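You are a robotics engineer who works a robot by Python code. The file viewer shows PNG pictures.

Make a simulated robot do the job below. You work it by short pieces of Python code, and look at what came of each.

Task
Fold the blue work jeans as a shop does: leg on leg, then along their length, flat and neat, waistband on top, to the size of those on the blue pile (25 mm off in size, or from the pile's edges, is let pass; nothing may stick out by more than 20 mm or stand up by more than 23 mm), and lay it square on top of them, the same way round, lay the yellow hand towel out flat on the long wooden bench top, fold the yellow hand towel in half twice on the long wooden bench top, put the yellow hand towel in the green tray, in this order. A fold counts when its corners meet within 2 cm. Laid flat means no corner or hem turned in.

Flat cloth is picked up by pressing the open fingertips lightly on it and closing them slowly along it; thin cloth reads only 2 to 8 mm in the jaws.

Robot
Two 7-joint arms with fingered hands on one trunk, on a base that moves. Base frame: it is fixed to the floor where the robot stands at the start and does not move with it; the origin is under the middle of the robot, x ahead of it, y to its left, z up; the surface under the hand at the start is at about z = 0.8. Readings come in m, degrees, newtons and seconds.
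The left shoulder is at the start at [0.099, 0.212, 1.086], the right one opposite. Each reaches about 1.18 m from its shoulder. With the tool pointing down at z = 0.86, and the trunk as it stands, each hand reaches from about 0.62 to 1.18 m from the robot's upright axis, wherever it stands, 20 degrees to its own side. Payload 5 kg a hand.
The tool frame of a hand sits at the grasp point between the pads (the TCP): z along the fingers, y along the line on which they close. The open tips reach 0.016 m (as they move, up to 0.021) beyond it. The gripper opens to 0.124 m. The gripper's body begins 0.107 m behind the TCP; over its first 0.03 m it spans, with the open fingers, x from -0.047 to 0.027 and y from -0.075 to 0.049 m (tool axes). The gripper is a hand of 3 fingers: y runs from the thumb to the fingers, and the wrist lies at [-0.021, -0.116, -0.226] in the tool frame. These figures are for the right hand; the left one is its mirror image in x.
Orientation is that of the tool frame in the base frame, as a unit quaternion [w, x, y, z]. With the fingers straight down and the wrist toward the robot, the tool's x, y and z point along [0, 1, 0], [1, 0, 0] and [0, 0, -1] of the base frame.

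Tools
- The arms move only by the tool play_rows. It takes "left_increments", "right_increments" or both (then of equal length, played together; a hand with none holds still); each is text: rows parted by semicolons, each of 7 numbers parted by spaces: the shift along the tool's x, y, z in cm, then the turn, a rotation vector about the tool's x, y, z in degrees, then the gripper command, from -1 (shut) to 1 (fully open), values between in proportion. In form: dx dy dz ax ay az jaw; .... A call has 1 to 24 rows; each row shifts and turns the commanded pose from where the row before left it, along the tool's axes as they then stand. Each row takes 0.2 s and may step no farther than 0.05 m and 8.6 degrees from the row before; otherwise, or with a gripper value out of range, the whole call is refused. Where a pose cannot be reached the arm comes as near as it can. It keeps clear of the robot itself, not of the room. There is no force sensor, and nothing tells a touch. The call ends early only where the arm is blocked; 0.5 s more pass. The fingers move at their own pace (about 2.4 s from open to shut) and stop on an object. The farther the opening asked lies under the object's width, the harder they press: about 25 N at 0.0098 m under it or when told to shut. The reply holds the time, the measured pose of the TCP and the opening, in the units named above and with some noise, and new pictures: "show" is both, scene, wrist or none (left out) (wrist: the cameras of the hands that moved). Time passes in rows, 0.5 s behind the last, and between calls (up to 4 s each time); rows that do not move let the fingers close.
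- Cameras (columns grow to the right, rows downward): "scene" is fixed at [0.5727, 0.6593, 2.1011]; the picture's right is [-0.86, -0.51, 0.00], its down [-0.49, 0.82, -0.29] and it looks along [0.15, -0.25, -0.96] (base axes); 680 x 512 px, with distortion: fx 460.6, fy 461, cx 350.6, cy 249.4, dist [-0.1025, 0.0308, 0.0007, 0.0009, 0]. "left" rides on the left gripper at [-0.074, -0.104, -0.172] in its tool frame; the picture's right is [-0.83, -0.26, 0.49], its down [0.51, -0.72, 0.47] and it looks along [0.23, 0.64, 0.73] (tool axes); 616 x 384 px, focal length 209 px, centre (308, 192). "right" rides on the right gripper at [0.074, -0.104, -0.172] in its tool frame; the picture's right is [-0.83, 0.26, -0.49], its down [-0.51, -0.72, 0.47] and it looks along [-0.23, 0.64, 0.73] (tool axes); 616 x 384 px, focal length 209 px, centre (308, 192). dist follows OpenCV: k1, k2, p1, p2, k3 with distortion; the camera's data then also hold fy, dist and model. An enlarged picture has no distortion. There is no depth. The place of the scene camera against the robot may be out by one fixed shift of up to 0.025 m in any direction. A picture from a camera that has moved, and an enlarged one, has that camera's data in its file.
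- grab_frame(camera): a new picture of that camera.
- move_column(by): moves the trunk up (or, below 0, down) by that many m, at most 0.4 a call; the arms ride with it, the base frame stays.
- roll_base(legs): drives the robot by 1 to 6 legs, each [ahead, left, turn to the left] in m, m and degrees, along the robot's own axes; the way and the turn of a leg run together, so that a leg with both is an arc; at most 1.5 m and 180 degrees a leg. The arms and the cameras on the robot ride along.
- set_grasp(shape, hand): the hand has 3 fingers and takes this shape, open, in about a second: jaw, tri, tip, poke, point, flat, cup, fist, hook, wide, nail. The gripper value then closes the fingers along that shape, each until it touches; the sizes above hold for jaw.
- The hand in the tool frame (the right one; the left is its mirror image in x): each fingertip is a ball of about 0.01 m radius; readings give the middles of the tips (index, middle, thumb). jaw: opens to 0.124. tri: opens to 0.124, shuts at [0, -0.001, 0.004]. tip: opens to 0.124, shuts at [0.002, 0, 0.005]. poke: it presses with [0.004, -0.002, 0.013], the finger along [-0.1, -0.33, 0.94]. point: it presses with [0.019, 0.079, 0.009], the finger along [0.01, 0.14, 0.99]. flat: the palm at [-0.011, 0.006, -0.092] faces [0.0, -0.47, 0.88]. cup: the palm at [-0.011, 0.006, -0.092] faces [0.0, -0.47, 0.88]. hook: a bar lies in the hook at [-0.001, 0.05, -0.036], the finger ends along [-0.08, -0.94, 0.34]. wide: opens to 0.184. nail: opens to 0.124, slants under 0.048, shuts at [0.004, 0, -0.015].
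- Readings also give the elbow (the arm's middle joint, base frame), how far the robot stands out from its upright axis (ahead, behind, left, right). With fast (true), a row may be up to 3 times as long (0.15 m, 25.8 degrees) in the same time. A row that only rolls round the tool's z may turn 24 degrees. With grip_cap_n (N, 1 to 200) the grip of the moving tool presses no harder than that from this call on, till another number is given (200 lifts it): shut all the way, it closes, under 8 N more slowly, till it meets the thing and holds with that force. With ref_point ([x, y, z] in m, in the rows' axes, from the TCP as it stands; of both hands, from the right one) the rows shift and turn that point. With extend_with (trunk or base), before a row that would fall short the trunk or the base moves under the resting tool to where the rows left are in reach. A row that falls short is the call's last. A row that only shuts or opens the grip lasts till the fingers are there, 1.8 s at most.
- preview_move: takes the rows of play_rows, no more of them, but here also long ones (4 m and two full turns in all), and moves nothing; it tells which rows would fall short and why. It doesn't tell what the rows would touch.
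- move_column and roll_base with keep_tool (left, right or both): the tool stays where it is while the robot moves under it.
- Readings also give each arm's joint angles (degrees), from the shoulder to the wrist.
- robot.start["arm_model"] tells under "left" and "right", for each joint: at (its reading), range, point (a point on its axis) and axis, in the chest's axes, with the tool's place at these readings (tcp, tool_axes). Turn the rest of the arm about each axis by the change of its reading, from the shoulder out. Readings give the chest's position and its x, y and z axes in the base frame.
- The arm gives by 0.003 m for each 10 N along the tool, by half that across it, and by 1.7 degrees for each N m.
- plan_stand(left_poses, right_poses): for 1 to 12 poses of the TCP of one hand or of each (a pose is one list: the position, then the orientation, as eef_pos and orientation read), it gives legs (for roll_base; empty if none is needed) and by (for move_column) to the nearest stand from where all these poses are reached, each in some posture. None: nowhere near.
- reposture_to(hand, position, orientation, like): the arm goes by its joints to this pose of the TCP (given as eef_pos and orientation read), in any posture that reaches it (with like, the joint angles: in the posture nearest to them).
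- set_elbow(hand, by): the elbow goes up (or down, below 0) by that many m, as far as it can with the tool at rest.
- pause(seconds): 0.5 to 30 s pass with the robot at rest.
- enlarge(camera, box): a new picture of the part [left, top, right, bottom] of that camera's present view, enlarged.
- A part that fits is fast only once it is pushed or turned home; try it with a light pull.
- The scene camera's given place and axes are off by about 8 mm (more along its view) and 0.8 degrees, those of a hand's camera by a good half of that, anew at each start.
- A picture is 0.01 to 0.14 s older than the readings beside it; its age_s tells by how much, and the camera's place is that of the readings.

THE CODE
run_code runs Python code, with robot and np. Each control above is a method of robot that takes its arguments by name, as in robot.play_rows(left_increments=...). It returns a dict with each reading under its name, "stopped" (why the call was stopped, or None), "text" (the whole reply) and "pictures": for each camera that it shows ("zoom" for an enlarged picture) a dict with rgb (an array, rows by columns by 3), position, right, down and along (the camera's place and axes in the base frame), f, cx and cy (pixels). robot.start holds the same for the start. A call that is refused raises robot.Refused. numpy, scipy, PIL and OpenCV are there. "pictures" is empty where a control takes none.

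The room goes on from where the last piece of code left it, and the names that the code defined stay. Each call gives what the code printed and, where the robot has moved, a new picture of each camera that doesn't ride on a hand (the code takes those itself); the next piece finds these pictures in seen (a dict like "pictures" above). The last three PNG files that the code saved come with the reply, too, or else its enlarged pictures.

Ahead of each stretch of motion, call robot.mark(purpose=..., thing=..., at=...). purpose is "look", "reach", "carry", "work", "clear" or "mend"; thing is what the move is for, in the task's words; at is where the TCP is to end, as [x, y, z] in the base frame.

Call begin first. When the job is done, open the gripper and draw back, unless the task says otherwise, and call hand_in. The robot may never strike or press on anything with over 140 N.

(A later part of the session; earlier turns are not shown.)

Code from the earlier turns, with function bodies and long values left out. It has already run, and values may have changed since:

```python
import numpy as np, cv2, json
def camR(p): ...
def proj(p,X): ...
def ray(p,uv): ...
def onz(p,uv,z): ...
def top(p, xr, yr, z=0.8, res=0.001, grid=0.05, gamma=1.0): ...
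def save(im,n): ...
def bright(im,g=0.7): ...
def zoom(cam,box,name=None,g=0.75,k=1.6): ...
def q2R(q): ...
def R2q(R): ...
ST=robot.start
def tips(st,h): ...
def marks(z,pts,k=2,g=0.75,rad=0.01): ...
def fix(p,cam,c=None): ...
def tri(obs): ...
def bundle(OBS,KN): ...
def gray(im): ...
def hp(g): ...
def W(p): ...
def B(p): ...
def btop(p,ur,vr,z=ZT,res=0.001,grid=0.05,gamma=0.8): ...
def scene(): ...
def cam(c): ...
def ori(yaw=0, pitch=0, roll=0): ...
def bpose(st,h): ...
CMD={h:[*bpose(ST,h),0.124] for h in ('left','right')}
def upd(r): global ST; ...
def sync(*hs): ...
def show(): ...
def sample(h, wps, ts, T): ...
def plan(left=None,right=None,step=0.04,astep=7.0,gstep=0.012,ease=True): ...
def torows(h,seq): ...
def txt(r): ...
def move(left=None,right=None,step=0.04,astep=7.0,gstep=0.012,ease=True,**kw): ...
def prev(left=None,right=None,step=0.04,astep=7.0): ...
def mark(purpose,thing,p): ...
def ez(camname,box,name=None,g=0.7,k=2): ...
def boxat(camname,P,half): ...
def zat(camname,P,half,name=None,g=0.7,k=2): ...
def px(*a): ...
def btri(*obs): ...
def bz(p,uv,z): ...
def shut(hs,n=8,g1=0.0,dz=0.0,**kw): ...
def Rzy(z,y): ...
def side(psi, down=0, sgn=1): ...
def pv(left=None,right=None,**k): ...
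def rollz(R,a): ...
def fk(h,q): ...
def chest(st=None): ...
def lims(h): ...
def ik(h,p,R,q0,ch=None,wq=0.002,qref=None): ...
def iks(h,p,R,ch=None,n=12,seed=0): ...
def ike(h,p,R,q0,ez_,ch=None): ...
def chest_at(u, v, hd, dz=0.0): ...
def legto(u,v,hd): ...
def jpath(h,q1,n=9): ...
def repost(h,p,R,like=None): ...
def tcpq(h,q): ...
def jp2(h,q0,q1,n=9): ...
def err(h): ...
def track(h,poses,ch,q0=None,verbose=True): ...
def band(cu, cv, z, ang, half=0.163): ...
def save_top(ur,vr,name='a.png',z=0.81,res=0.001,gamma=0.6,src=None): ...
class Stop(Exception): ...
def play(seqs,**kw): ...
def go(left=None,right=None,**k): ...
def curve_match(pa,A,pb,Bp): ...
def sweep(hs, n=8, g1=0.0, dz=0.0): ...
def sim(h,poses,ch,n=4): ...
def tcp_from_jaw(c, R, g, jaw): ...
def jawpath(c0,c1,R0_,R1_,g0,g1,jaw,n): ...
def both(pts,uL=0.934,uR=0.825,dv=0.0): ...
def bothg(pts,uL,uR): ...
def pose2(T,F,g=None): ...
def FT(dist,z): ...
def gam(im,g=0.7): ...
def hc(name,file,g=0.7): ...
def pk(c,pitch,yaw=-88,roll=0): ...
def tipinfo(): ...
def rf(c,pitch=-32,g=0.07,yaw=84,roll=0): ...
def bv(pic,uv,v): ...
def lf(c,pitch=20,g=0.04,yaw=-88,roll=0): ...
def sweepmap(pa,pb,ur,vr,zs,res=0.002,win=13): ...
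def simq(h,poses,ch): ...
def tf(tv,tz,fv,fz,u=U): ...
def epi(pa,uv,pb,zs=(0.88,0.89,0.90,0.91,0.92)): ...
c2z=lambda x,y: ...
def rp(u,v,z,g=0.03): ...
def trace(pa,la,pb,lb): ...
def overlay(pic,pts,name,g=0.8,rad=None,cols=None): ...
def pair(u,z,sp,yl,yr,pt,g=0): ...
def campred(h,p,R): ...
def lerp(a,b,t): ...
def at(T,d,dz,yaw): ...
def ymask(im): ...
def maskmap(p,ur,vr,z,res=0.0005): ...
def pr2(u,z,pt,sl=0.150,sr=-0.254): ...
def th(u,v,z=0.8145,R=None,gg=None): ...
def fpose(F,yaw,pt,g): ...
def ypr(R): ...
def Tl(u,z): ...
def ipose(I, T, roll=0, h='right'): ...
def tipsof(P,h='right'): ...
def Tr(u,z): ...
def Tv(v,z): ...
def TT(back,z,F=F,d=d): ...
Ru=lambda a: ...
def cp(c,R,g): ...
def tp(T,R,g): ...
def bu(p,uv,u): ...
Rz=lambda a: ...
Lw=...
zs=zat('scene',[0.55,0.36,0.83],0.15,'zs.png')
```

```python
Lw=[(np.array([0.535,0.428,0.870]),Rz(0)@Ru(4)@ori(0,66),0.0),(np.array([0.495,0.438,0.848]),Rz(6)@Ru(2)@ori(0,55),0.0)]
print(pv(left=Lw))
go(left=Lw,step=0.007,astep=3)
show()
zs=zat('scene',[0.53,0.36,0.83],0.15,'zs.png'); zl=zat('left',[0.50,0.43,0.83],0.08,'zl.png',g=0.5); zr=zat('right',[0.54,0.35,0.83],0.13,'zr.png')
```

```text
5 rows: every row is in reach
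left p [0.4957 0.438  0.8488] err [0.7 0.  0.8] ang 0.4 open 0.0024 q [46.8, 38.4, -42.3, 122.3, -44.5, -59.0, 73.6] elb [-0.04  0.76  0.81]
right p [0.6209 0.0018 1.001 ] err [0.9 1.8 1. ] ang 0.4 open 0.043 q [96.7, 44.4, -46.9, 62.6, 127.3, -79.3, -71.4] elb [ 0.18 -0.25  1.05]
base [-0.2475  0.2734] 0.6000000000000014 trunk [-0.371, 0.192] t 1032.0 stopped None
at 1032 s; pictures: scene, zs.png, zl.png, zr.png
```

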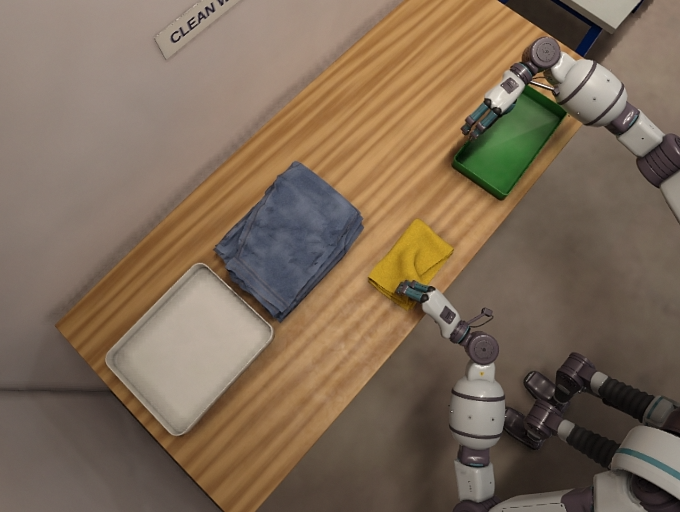

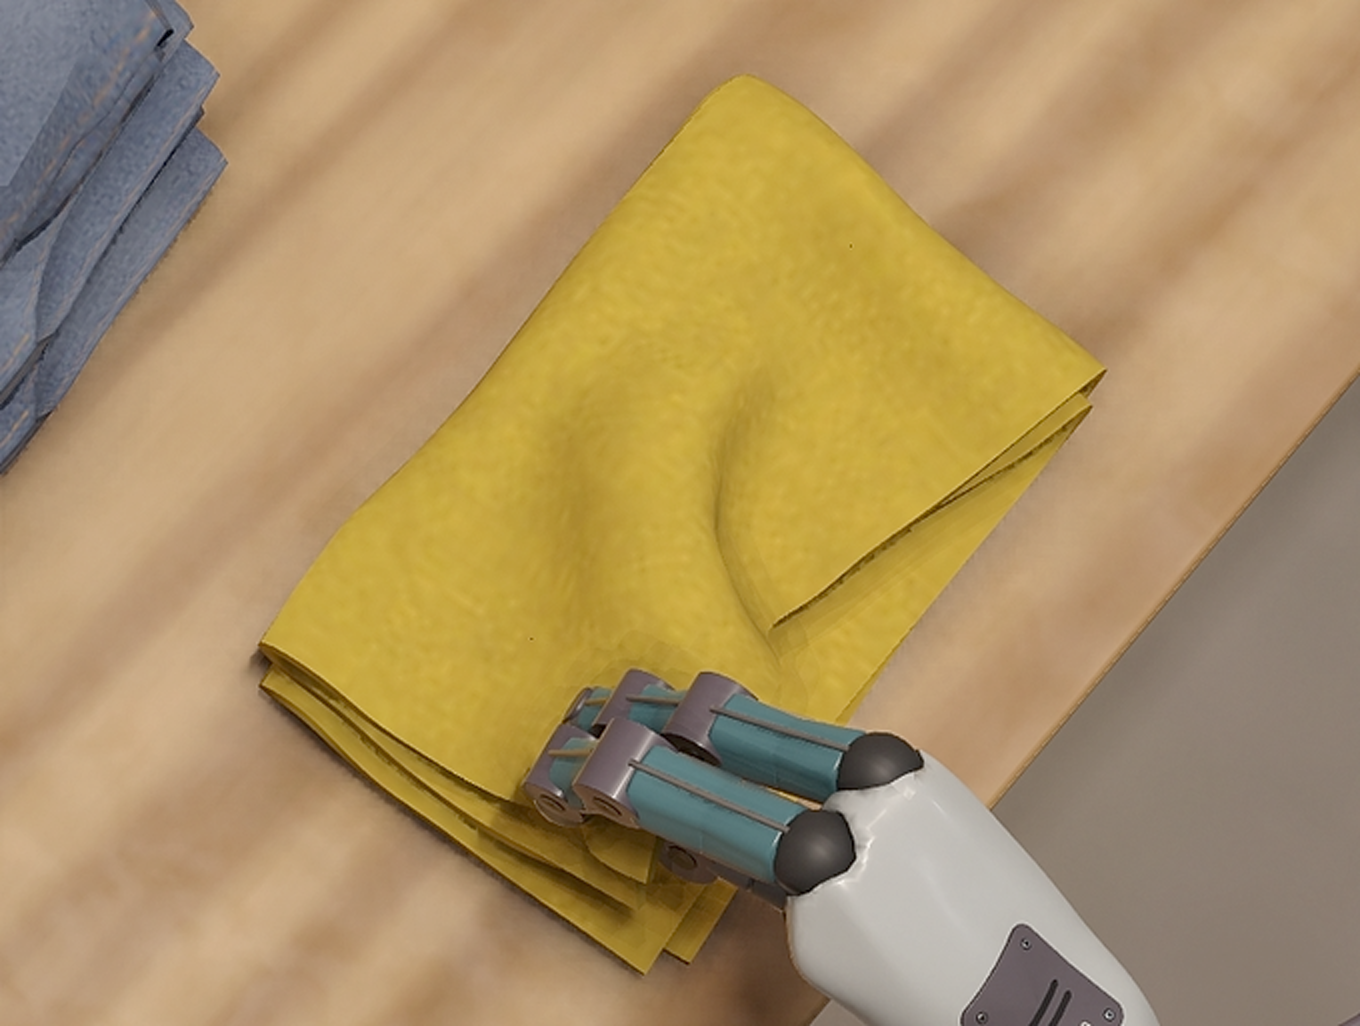

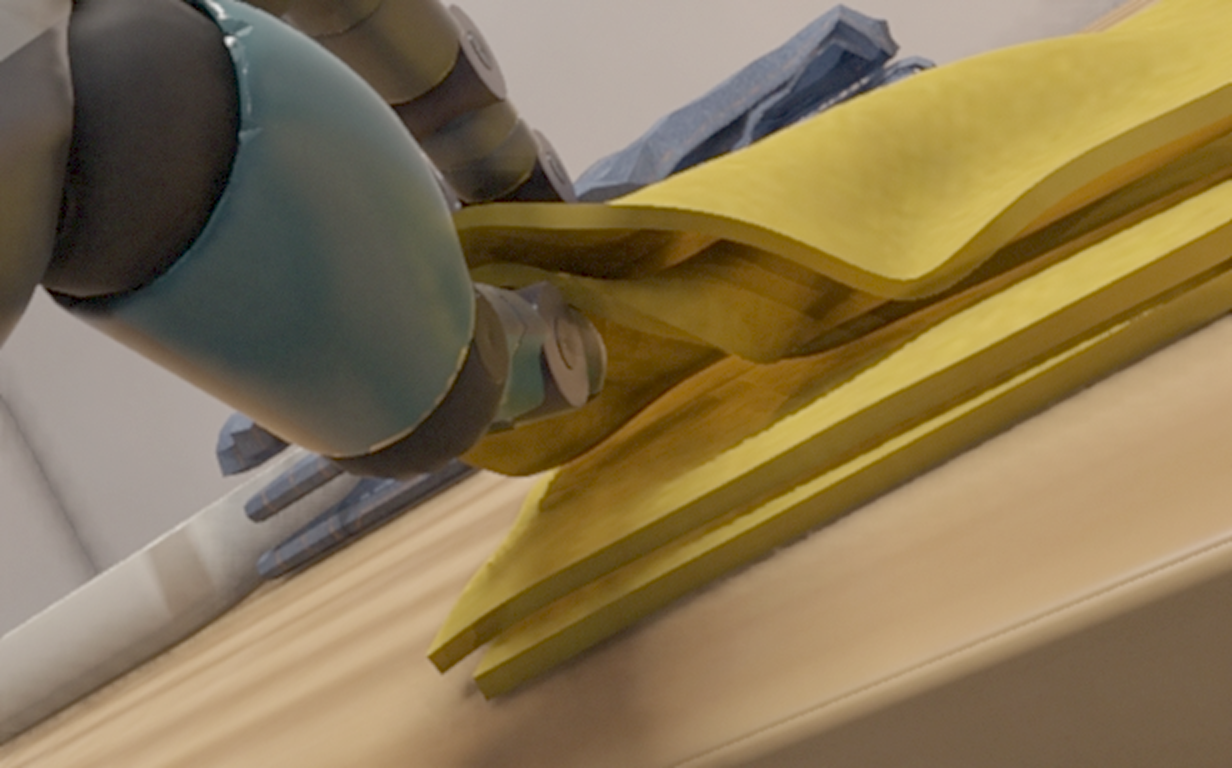

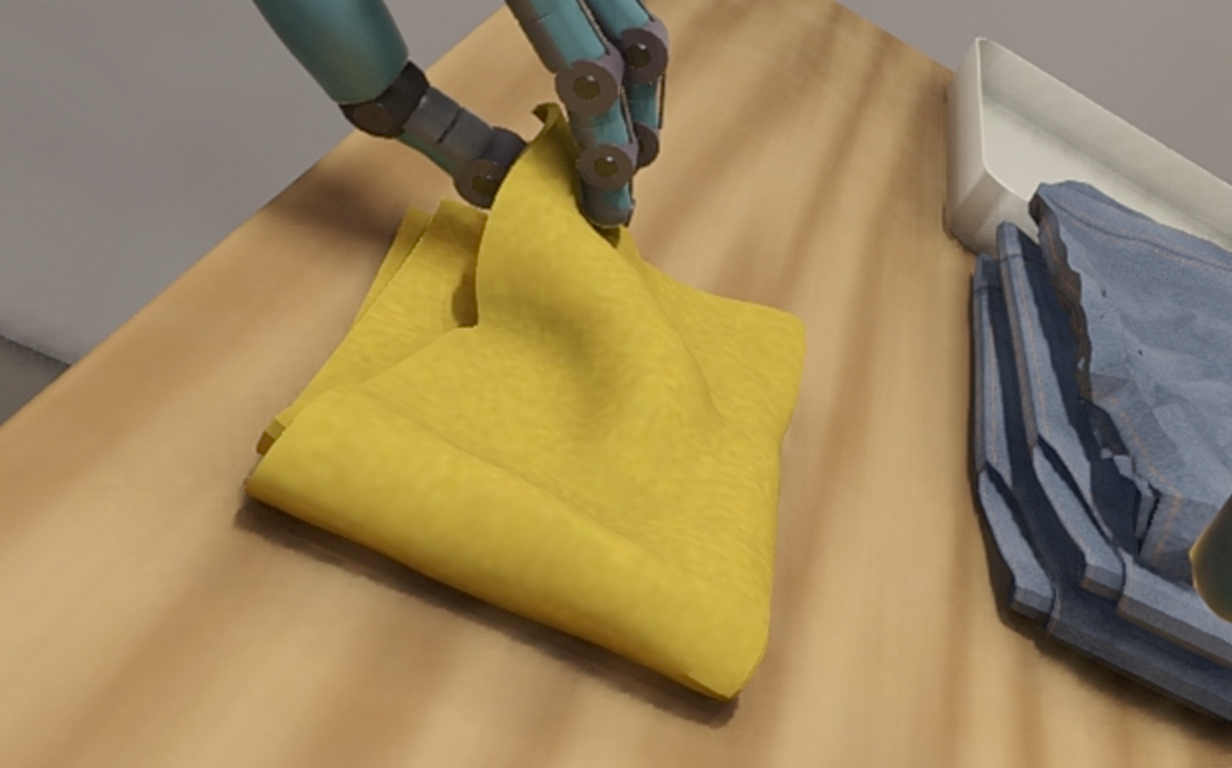

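```python
mark('work','yellow hand towel, second fold',[0.4865,0.4455,0.8335])
Lw=[(np.array([0.4862,0.4455,0.8335]),ori(6,40),0.0)]
go(left=Lw,step=0.005,astep=3)
show(); print(np.array([B(t) for t in tips(ST,'left')]))
zs=zat('scene',[0.52,0.44,0.82],0.08,'zs.png',g=0.55); zl=zat('left',[0.475,0.445,0.825],0.05,'zl.png',g=0.5); zr=zat('right',[0.50,0.43,0.83],0.07,'zr.png')
```

```text
left p [0.4867 0.4462 0.8332] err [ 0.5  0.7 -0.3] ang 0.1 open 0.0024 q [50.7, 40.5, -41.1, 125.3, -22.1, -66.5, 64.9] elb [-0.02  0.78  0.83]
right p [0.6209 0.0017 1.0009] err [0.9 1.7 0.9] ang 0.4 open 0.043 q [96.7, 44.4, -46.9, 62.6, 127.3, -79.3, -71.4] elb [ 0.18 -0.25  1.05]
base [-0.2475  0.2734] 0.6000000000000014 trunk [-0.371, 0.192] t 1034.0 stopped None
[[0.4999 0.4403 0.8368]
 [0.4935 0.4624 0.8372]
 [0.482  0.4469 0.825 ]]
at 1034 s; pictures: scene, zs.png, zl.png, zr.png
```

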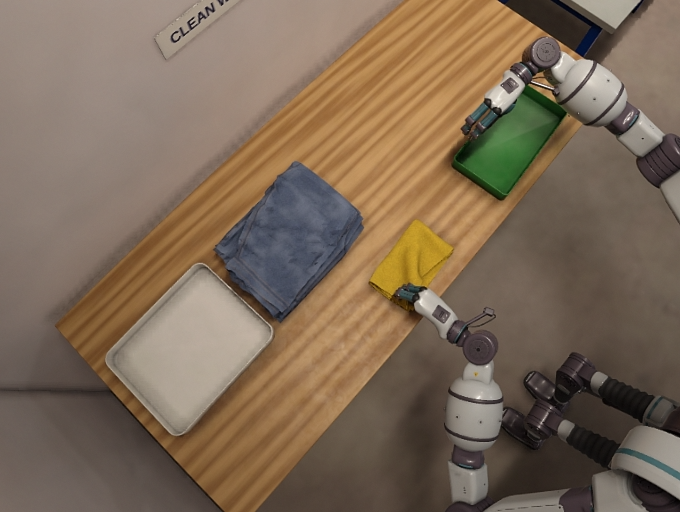

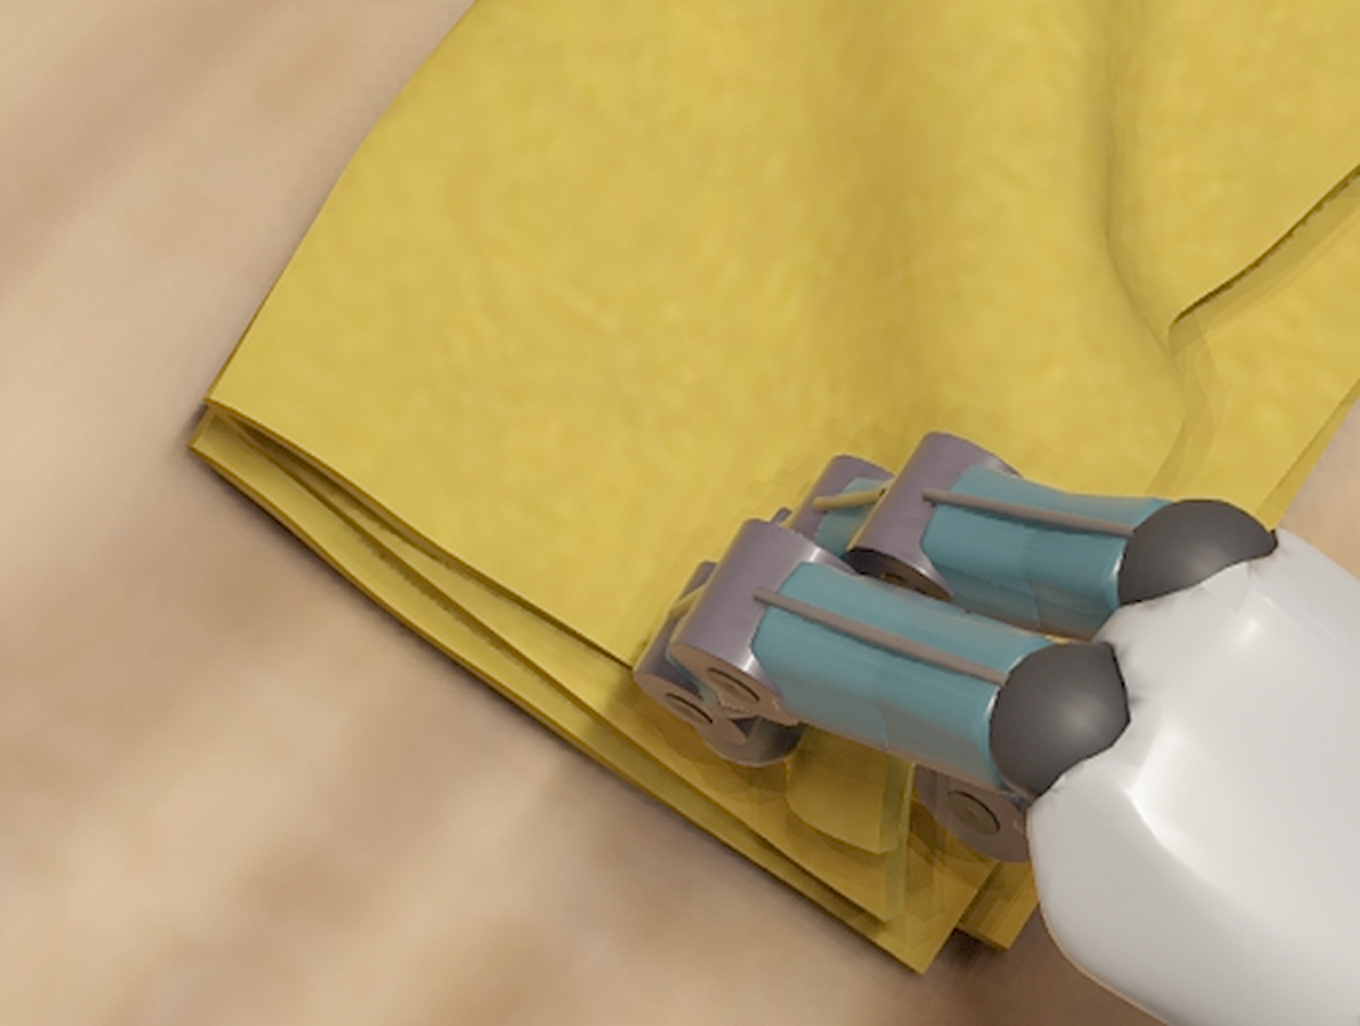

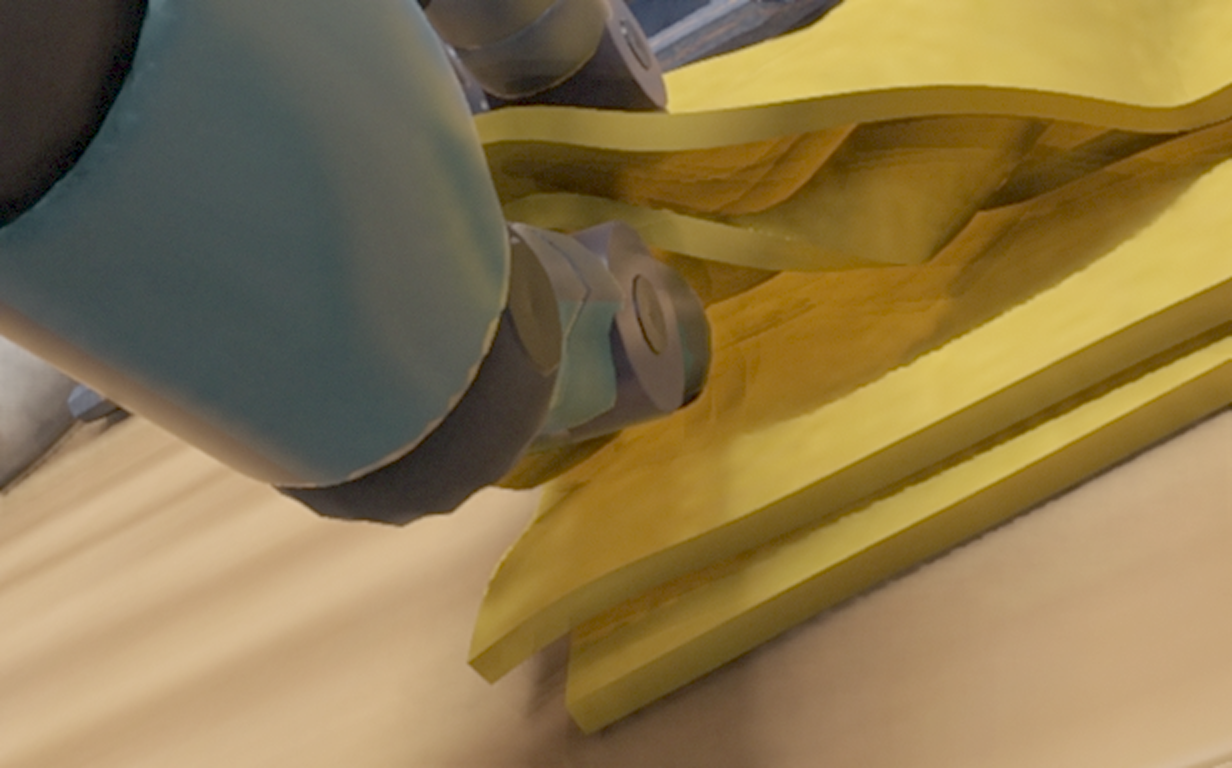

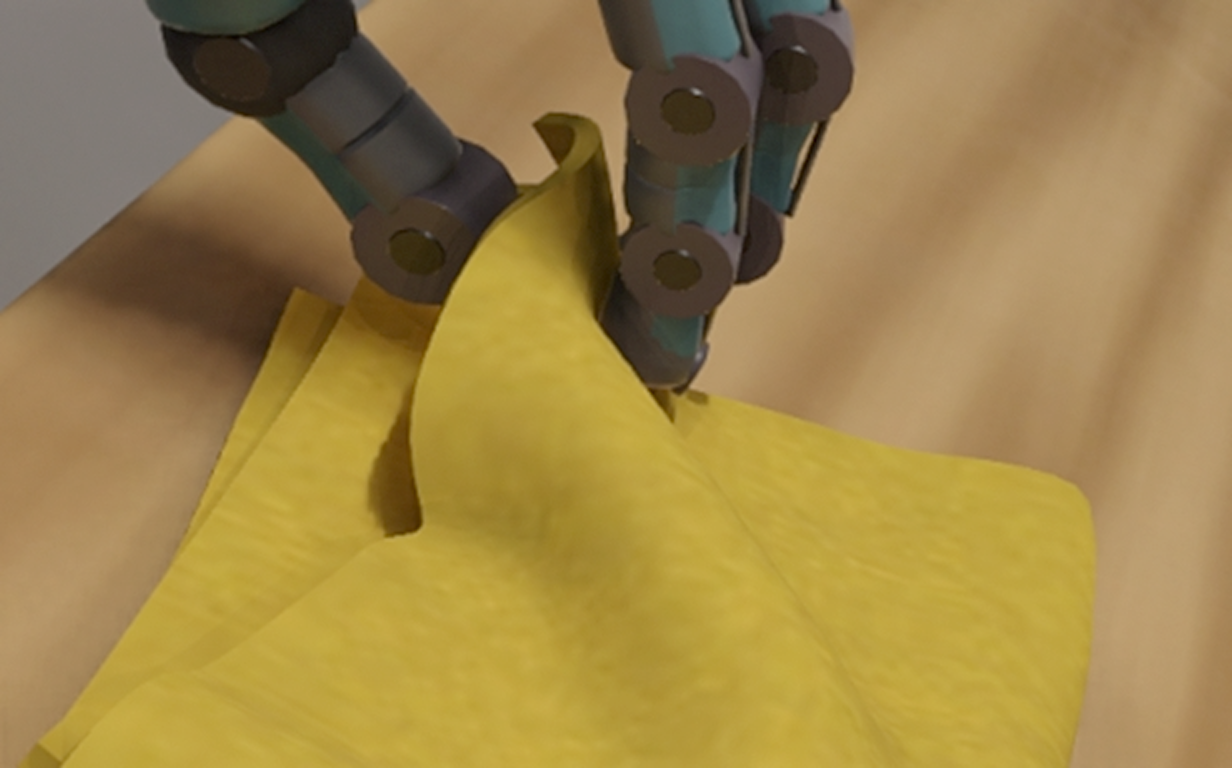

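```python
zs=zat('scene',[0.53,0.34,0.82],0.15,'zs.png',g=0.6); zr=zat('right',[0.52,0.26,0.82],0.09,'zr.png'); pl=hc('left','l.png')
def rp(F,yaw,pt,g): return fpose(np.array(F),yaw,pt,g)
Rw=[rp([0.55,0.17,0.93],88,5,0.055),rp([0.494,0.266,0.865],92,-14,0.06),rp([0.494,0.266,0.834],92,-14,0.06),rp([0.497,0.232,0.833],94,-14,0.06)]
print(tipsof(Rw[2])); print(pv(right=Rw)); print(simq('right',[(p,R) for p,R,g in Rw],chest())[0])
```

```text
[array([0.486 , 0.2652, 0.8341]), array([0.51  , 0.2666, 0.834 ]), array([0.4967, 0.1884, 0.8554])]
10 rows: every row is in reach
   r [0.55 0.13 0.93] [ 131.   44. -109.   84.  137.  -55.  -65.] e 0.000 m 27 elb [ 0.2  -0.25  1.23] wr [ 0.57 -0.    1.15]
   r [0.5  0.23 0.88] [ 130.   33. -108.   91.  112.  -58.  -41.] e 0.000 m 38 elb [ 0.25 -0.17  1.23] wr [0.52 0.17 1.13]
   r [0.5  0.23 0.85] [ 130.   32. -113.   91.  114.  -54.  -43.] e 0.000 m 34 elb [ 0.26 -0.16  1.23] wr [0.52 0.17 1.1 ]
   r [0.5  0.19 0.85] [ 130.   35. -113.   91.  115.  -55.  -48.] e 0.000 m 33 elb [ 0.25 -0.18  1.23] wr [0.53 0.14 1.09]
at 1034 s; pictures: scene, zs.png, zr.png, l.png
```

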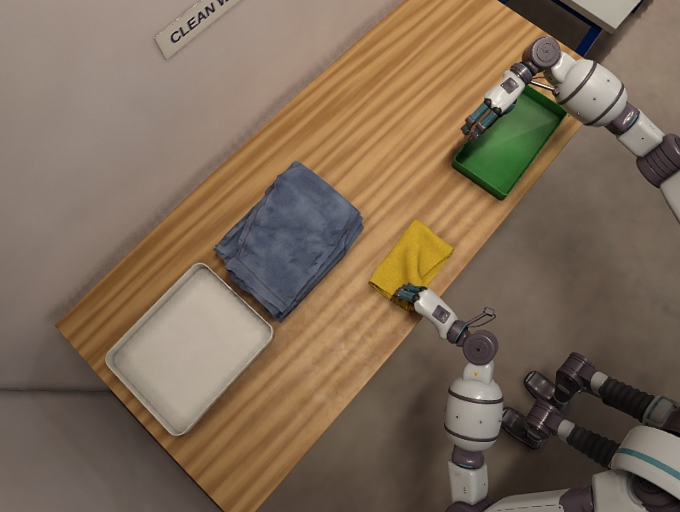

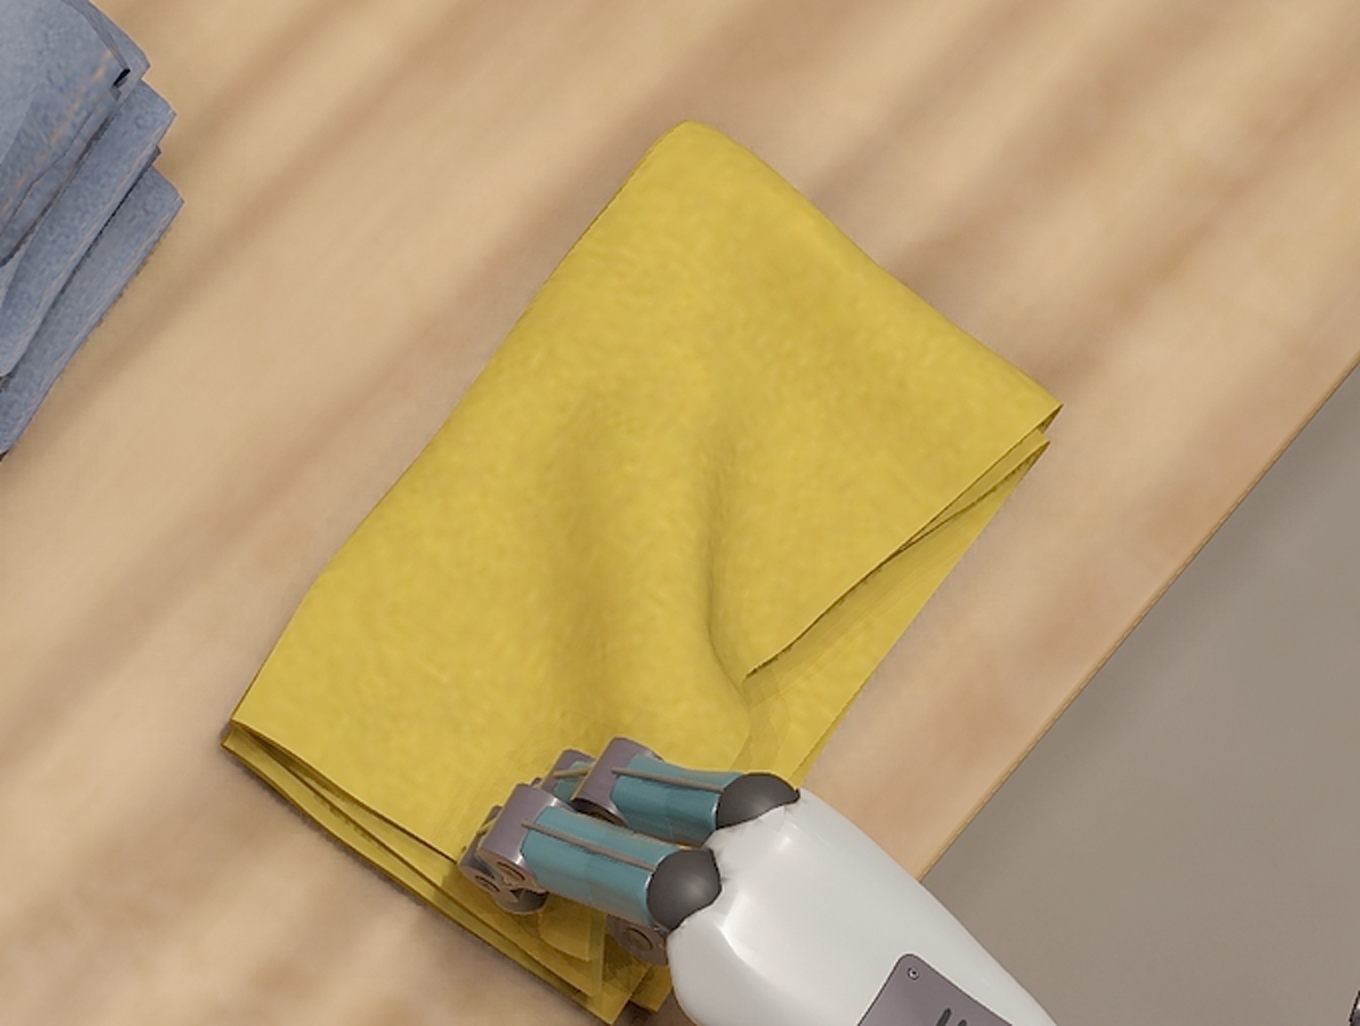

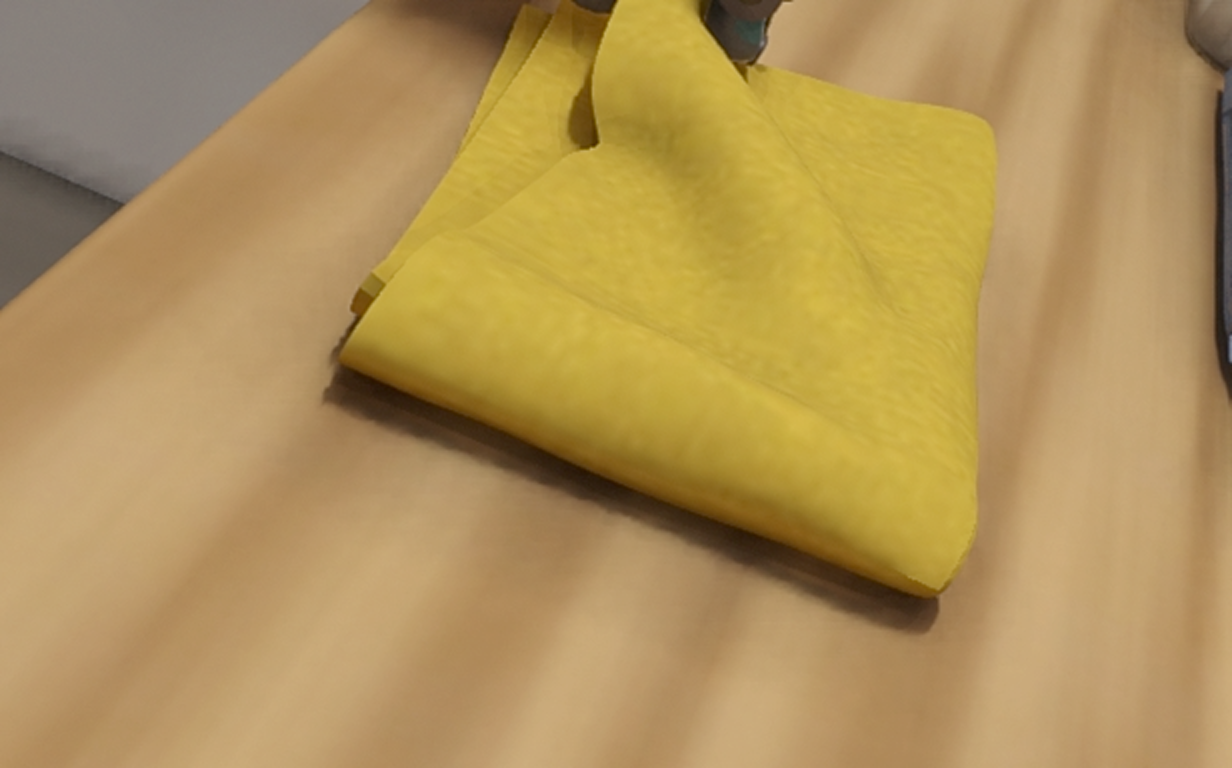

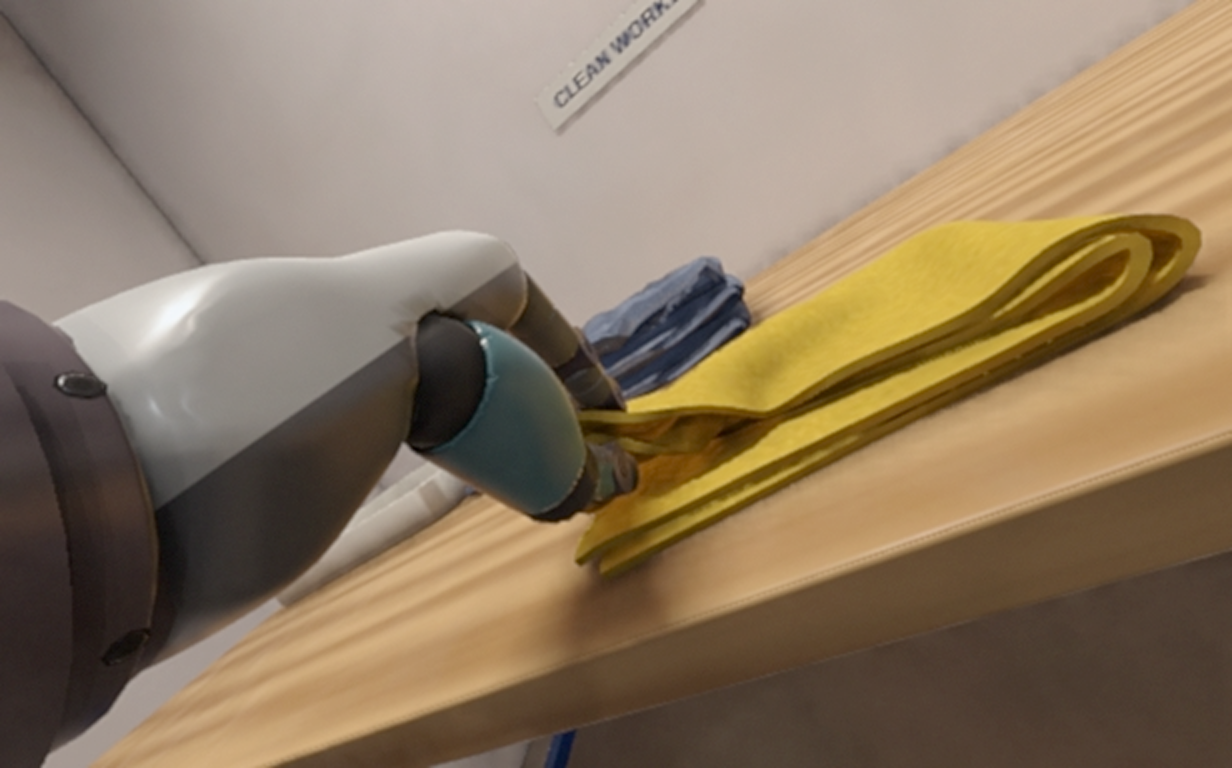

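```python
print([bu(pl,q,0.472).round(3) for q in [(1060,235),(1100,217),(1140,213),(1180,218),(1200,238),(1150,255)]])
p,R,g=CMD['left']; Lp=(p+np.array([0,0,-0.004]),R,0.0)
mark('work','yellow hand towel, smoothing the second fold',Rw[3][0])
go(left=[CMD['left'][:3] and (p,R,0.0),Lp],right=Rw[:2],step=0.03,astep=6)
go(right=[Rw[2]],step=0.008)
show(); print(np.array([B(t) for t in tips(ST,'right')])); print(np.array([B(t) for t in tips(ST,'left')]))
pl=hc('left','l.png'); zs=zat('scene',[0.53,0.34,0.82],0.15,'zs.png',g=0.6)
```

```text
[array([0.472, 0.26 , 0.835]), array([0.472, 0.25 , 0.834]), array([0.472, 0.241, 0.83 ]), array([0.472, 0.233, 0.822]), array([0.472, 0.231, 0.814]), array([0.472, 0.242, 0.816])]
left p [0.4865 0.4475 0.828 ] err [ 0.3  2.  -1.5] ang 0.4 open 0.0024 q [50.4, 40.4, -41.1, 125.0, -22.6, -66.1, 65.1] elb [-0.02  0.78  0.83]
right p [0.496  0.2297 0.8511] err [0.7 1.3 2.6] ang 0.3 open 0.0584 q [104.5, 33.7, -75.1, 91.2, 89.6, -76.8, -37.0] elb [ 0.24 -0.17  1.07]
base [-0.2475  0.2734] 0.6000000000000014 trunk [-0.371, 0.192] t 1038.7 stopped None
[[0.487  0.2663 0.8365]
 [0.5102 0.2683 0.8368]
 [0.4976 0.1897 0.8569]]
[[0.4996 0.4416 0.8317]
 [0.4932 0.4642 0.8313]
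 [0.4818 0.4482 0.8198]]
at 1039 s; pictures: scene, l.png, zs.png
```

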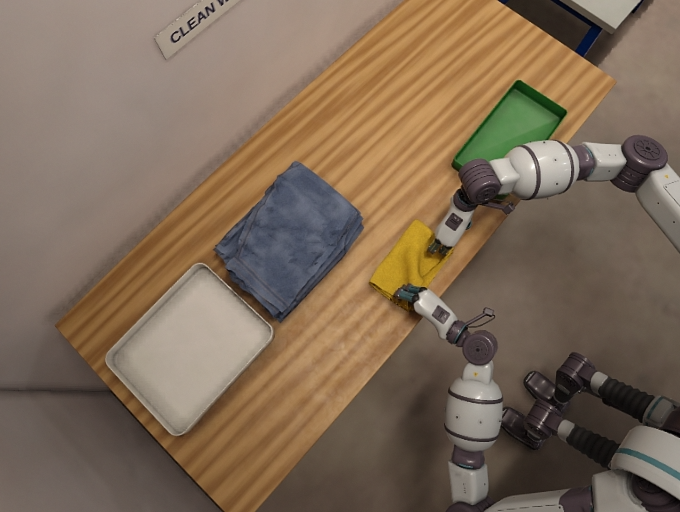

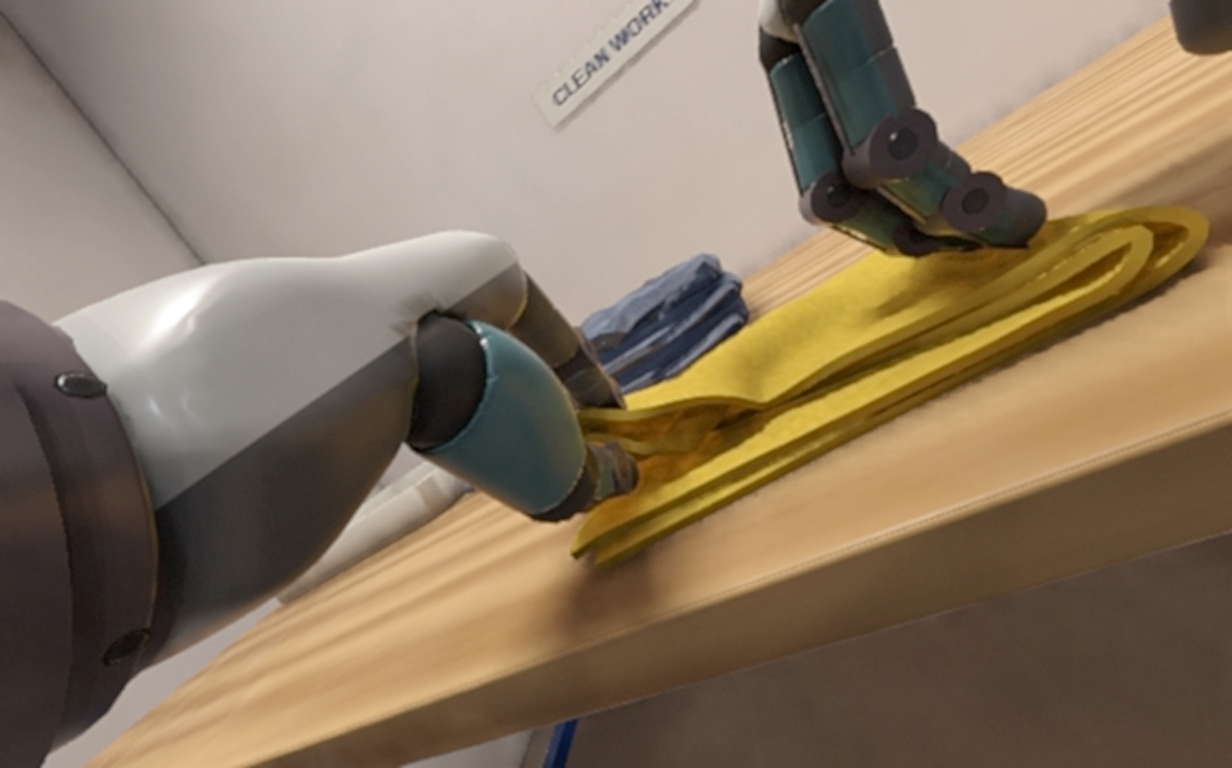

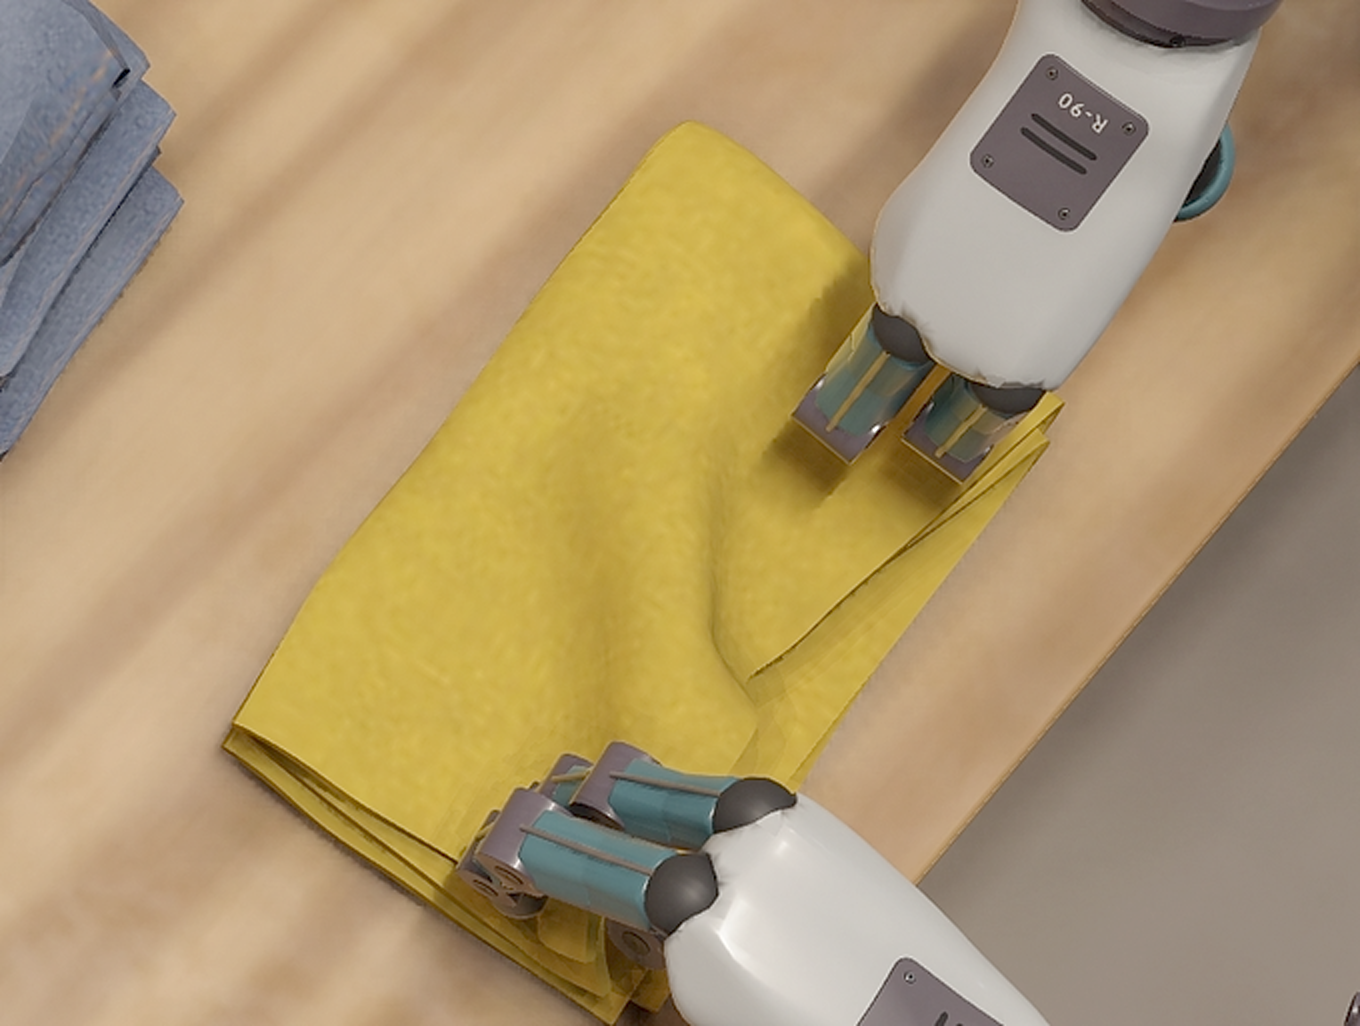

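```python
p,R,g=CMD['left']; Lp=(p+np.array([0,0,-0.0012]),R,0.0)
go(left=[Lp],right=[rp([0.494,0.264,0.8315],92,-3,0.075)],step=0.004,gstep=0.006,astep=4)
go(right=[rp([0.493,0.231,0.8305],96,-3,0.075)],step=0.004)
show(); print(np.array([B(t) for t in tips(ST,'right')])); print(np.array([B(t) for t in tips(ST,'left')]))
pl=hc('left','l.png'); zs=zat('scene',[0.53,0.34,0.82],0.15,'zs.png',g=0.6)
```

```text
left p [0.487  0.4468 0.828 ] err [ 0.8  1.3 -0.3] ang 0.4 open 0.0024 q [50.2, 40.4, -41.1, 124.8, -22.7, -65.9, 65.3] elb [-0.02  0.78  0.83]
right p [0.4969 0.1853 0.8398] err [-1.   1.2  1.8] ang 0.3 open 0.0748 q [98.7, 39.7, -69.4, 90.1, 98.7, -73.1, -51.5] elb [ 0.2  -0.21  1.04]
base [-0.2475  0.2734] 0.6000000000000014 trunk [-0.371, 0.192] t 1042.8 stopped None
[[0.4846 0.2305 0.8325]
 [0.5074 0.2333 0.8325]
 [0.5022 0.1369 0.8388]]
[[0.5001 0.4408 0.8317]
 [0.4937 0.4635 0.8313]
 [0.4823 0.4475 0.8198]]
at 1043 s; pictures: scene, l.png, zs.png
```

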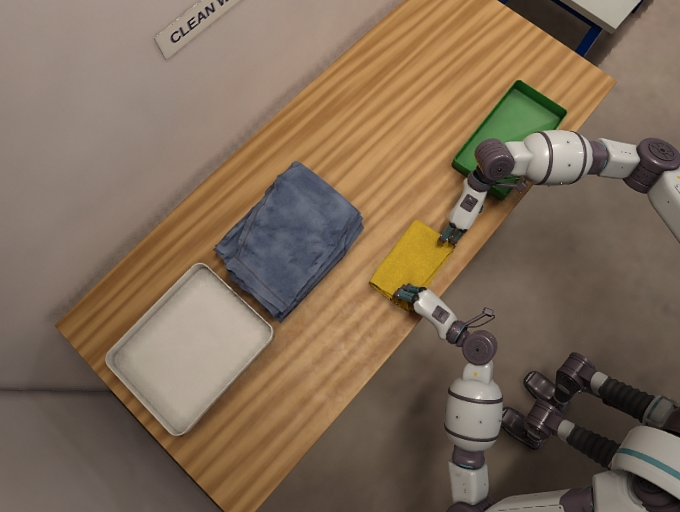

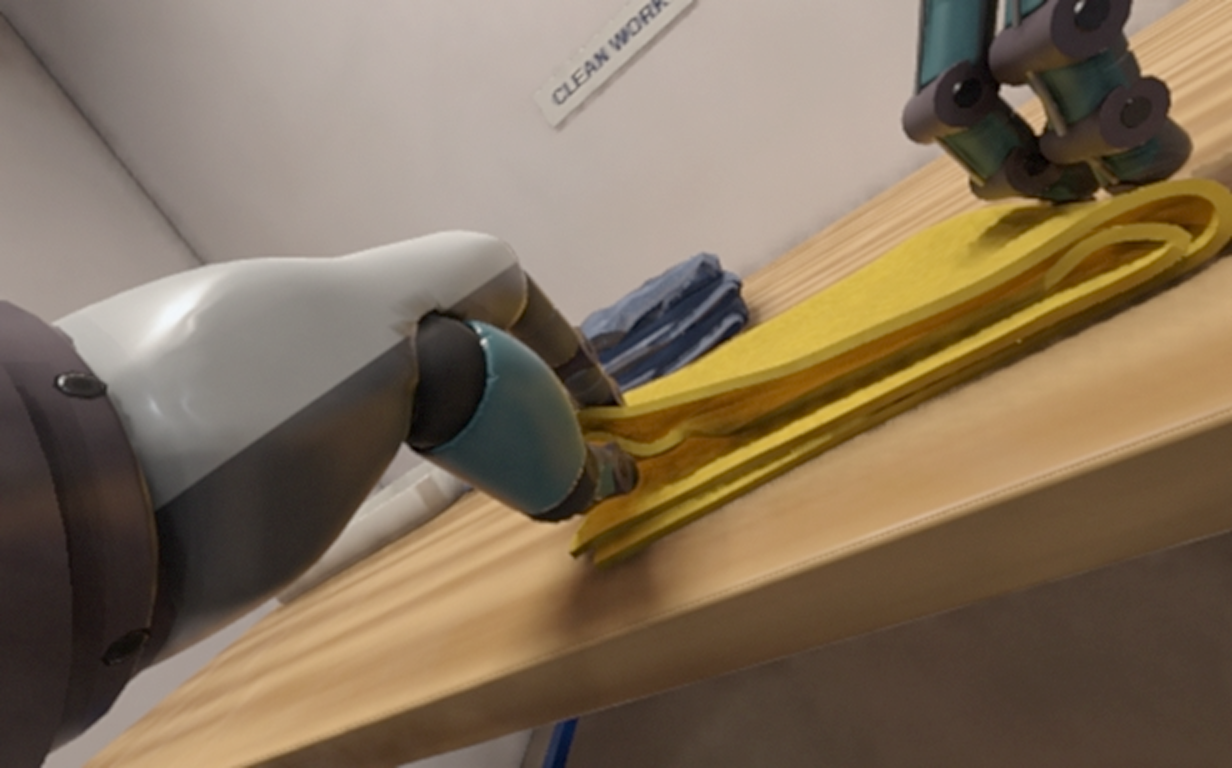

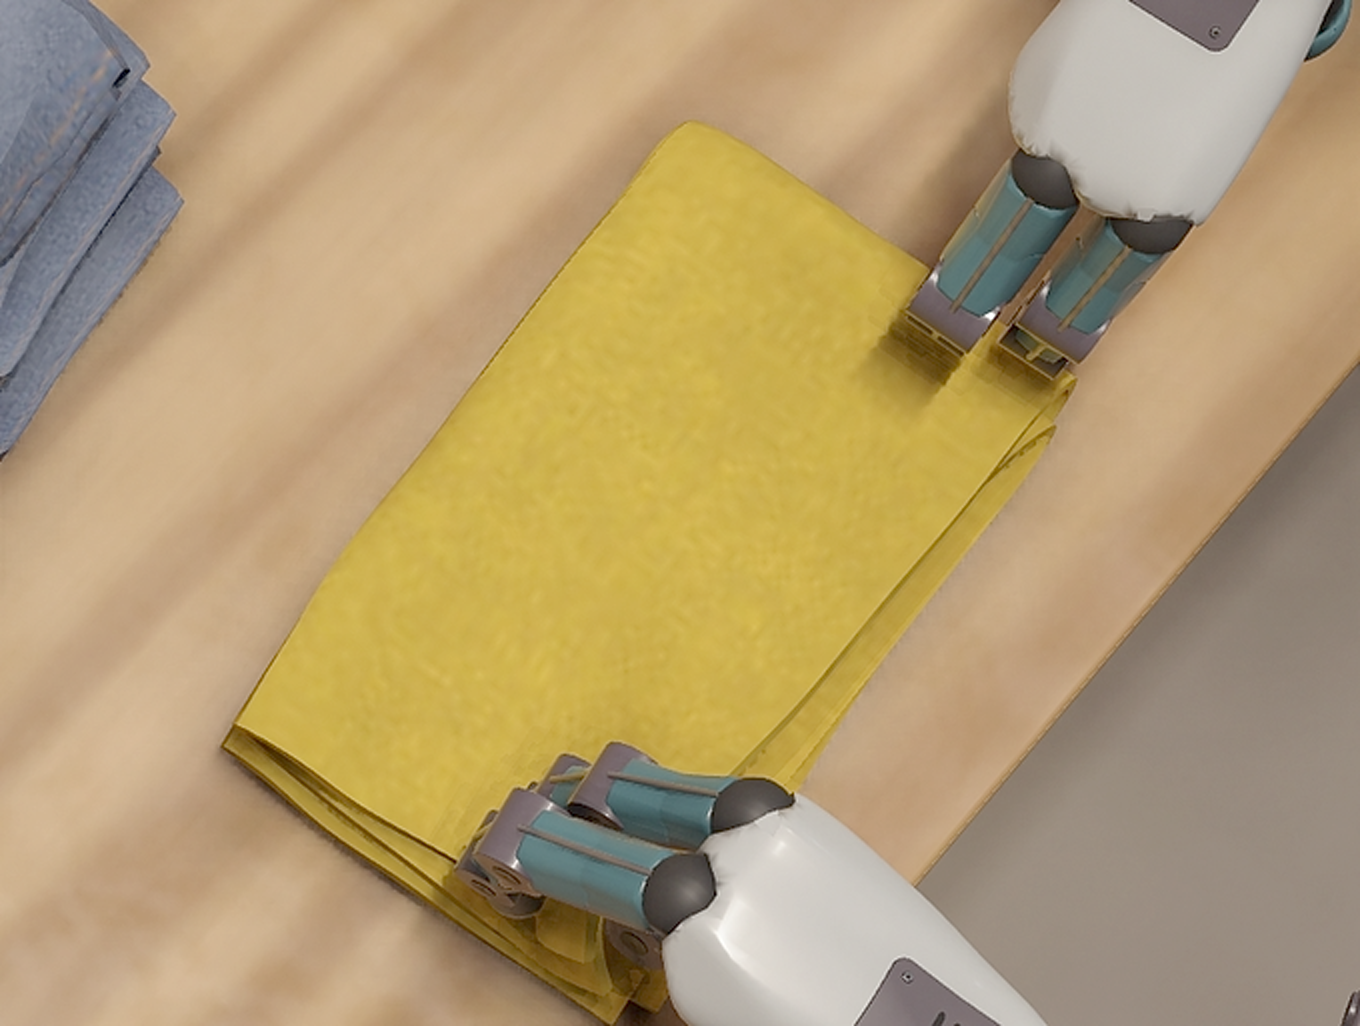

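```python
F=np.array([0.495,0.4478,0.8268])
d6=np.array([np.cos(np.radians(6)),np.sin(np.radians(6)),0])
A=pose2(TT(0.0175,0.8222,F+[0,0,0.002],d6),F+[0,0,0.002],0.0); Bp=pose2(TT(0.04,0.8225,F,d6),F); C=pose2(TT(0.085,0.825,F,d6),F)
for P in (A,Bp,C): print(ypr(P[1])[:2],tipsof(P,'left'))
print(pv(left=[A,Bp,C]))
go(left=[A,Bp,C],step=0.004,gstep=0.006,astep=3)
show(); print(np.array([B(t) for t in tips(ST,'left')]))
zl=zat('left',[0.465,0.445,0.82],0.05,'zl.png',g=0.5); zs=zat('scene',[0.50,0.44,0.82],0.08,'zs.png',g=0.55); zr=zat('right',[0.49,0.43,0.82],0.07,'zr.png')
```

```text
(np.float64(6.0), np.float64(26.2)) [array([0.4961, 0.4399, 0.8288]), array([0.494 , 0.4638, 0.829 ]), array([0.4765, 0.4459, 0.8218])]
(np.float64(6.0), np.float64(9.0)) [array([0.495 , 0.4398, 0.8267]), array([0.493 , 0.4637, 0.8267]), array([0.4551, 0.4436, 0.8225])]
(np.float64(6.0), np.float64(2.6)) [array([0.4949, 0.4397, 0.8268]), array([0.4929, 0.4637, 0.8268]), array([0.4104, 0.4389, 0.825 ])]
10 rows: every row is in reach
left p [0.4523 0.4441 0.8288] err [-0.3  0.8 -1.1] ang 0.3 open 0.0684 q [64.5, 37.7, -37.0, 122.1, 22.2, -94.1, 51.0] elb [0.07 0.76 0.86]
right p [0.4969 0.1857 0.8397] err [-1.   1.6  1.7] ang 0.2 open 0.0748 q [98.9, 39.6, -69.4, 90.2, 98.7, -73.2, -51.4] elb [ 0.2  -0.21  1.04]
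base [-0.2475  0.2734] 0.6000000000000014 trunk [-0.371, 0.192] t 1047.1 stopped None
[[0.4984 0.44   0.8252]
 [0.4955 0.4642 0.825 ]
 [0.4099 0.4395 0.8227]]
at 1047 s; pictures: scene, zl.png, zs.png, zr.png
```

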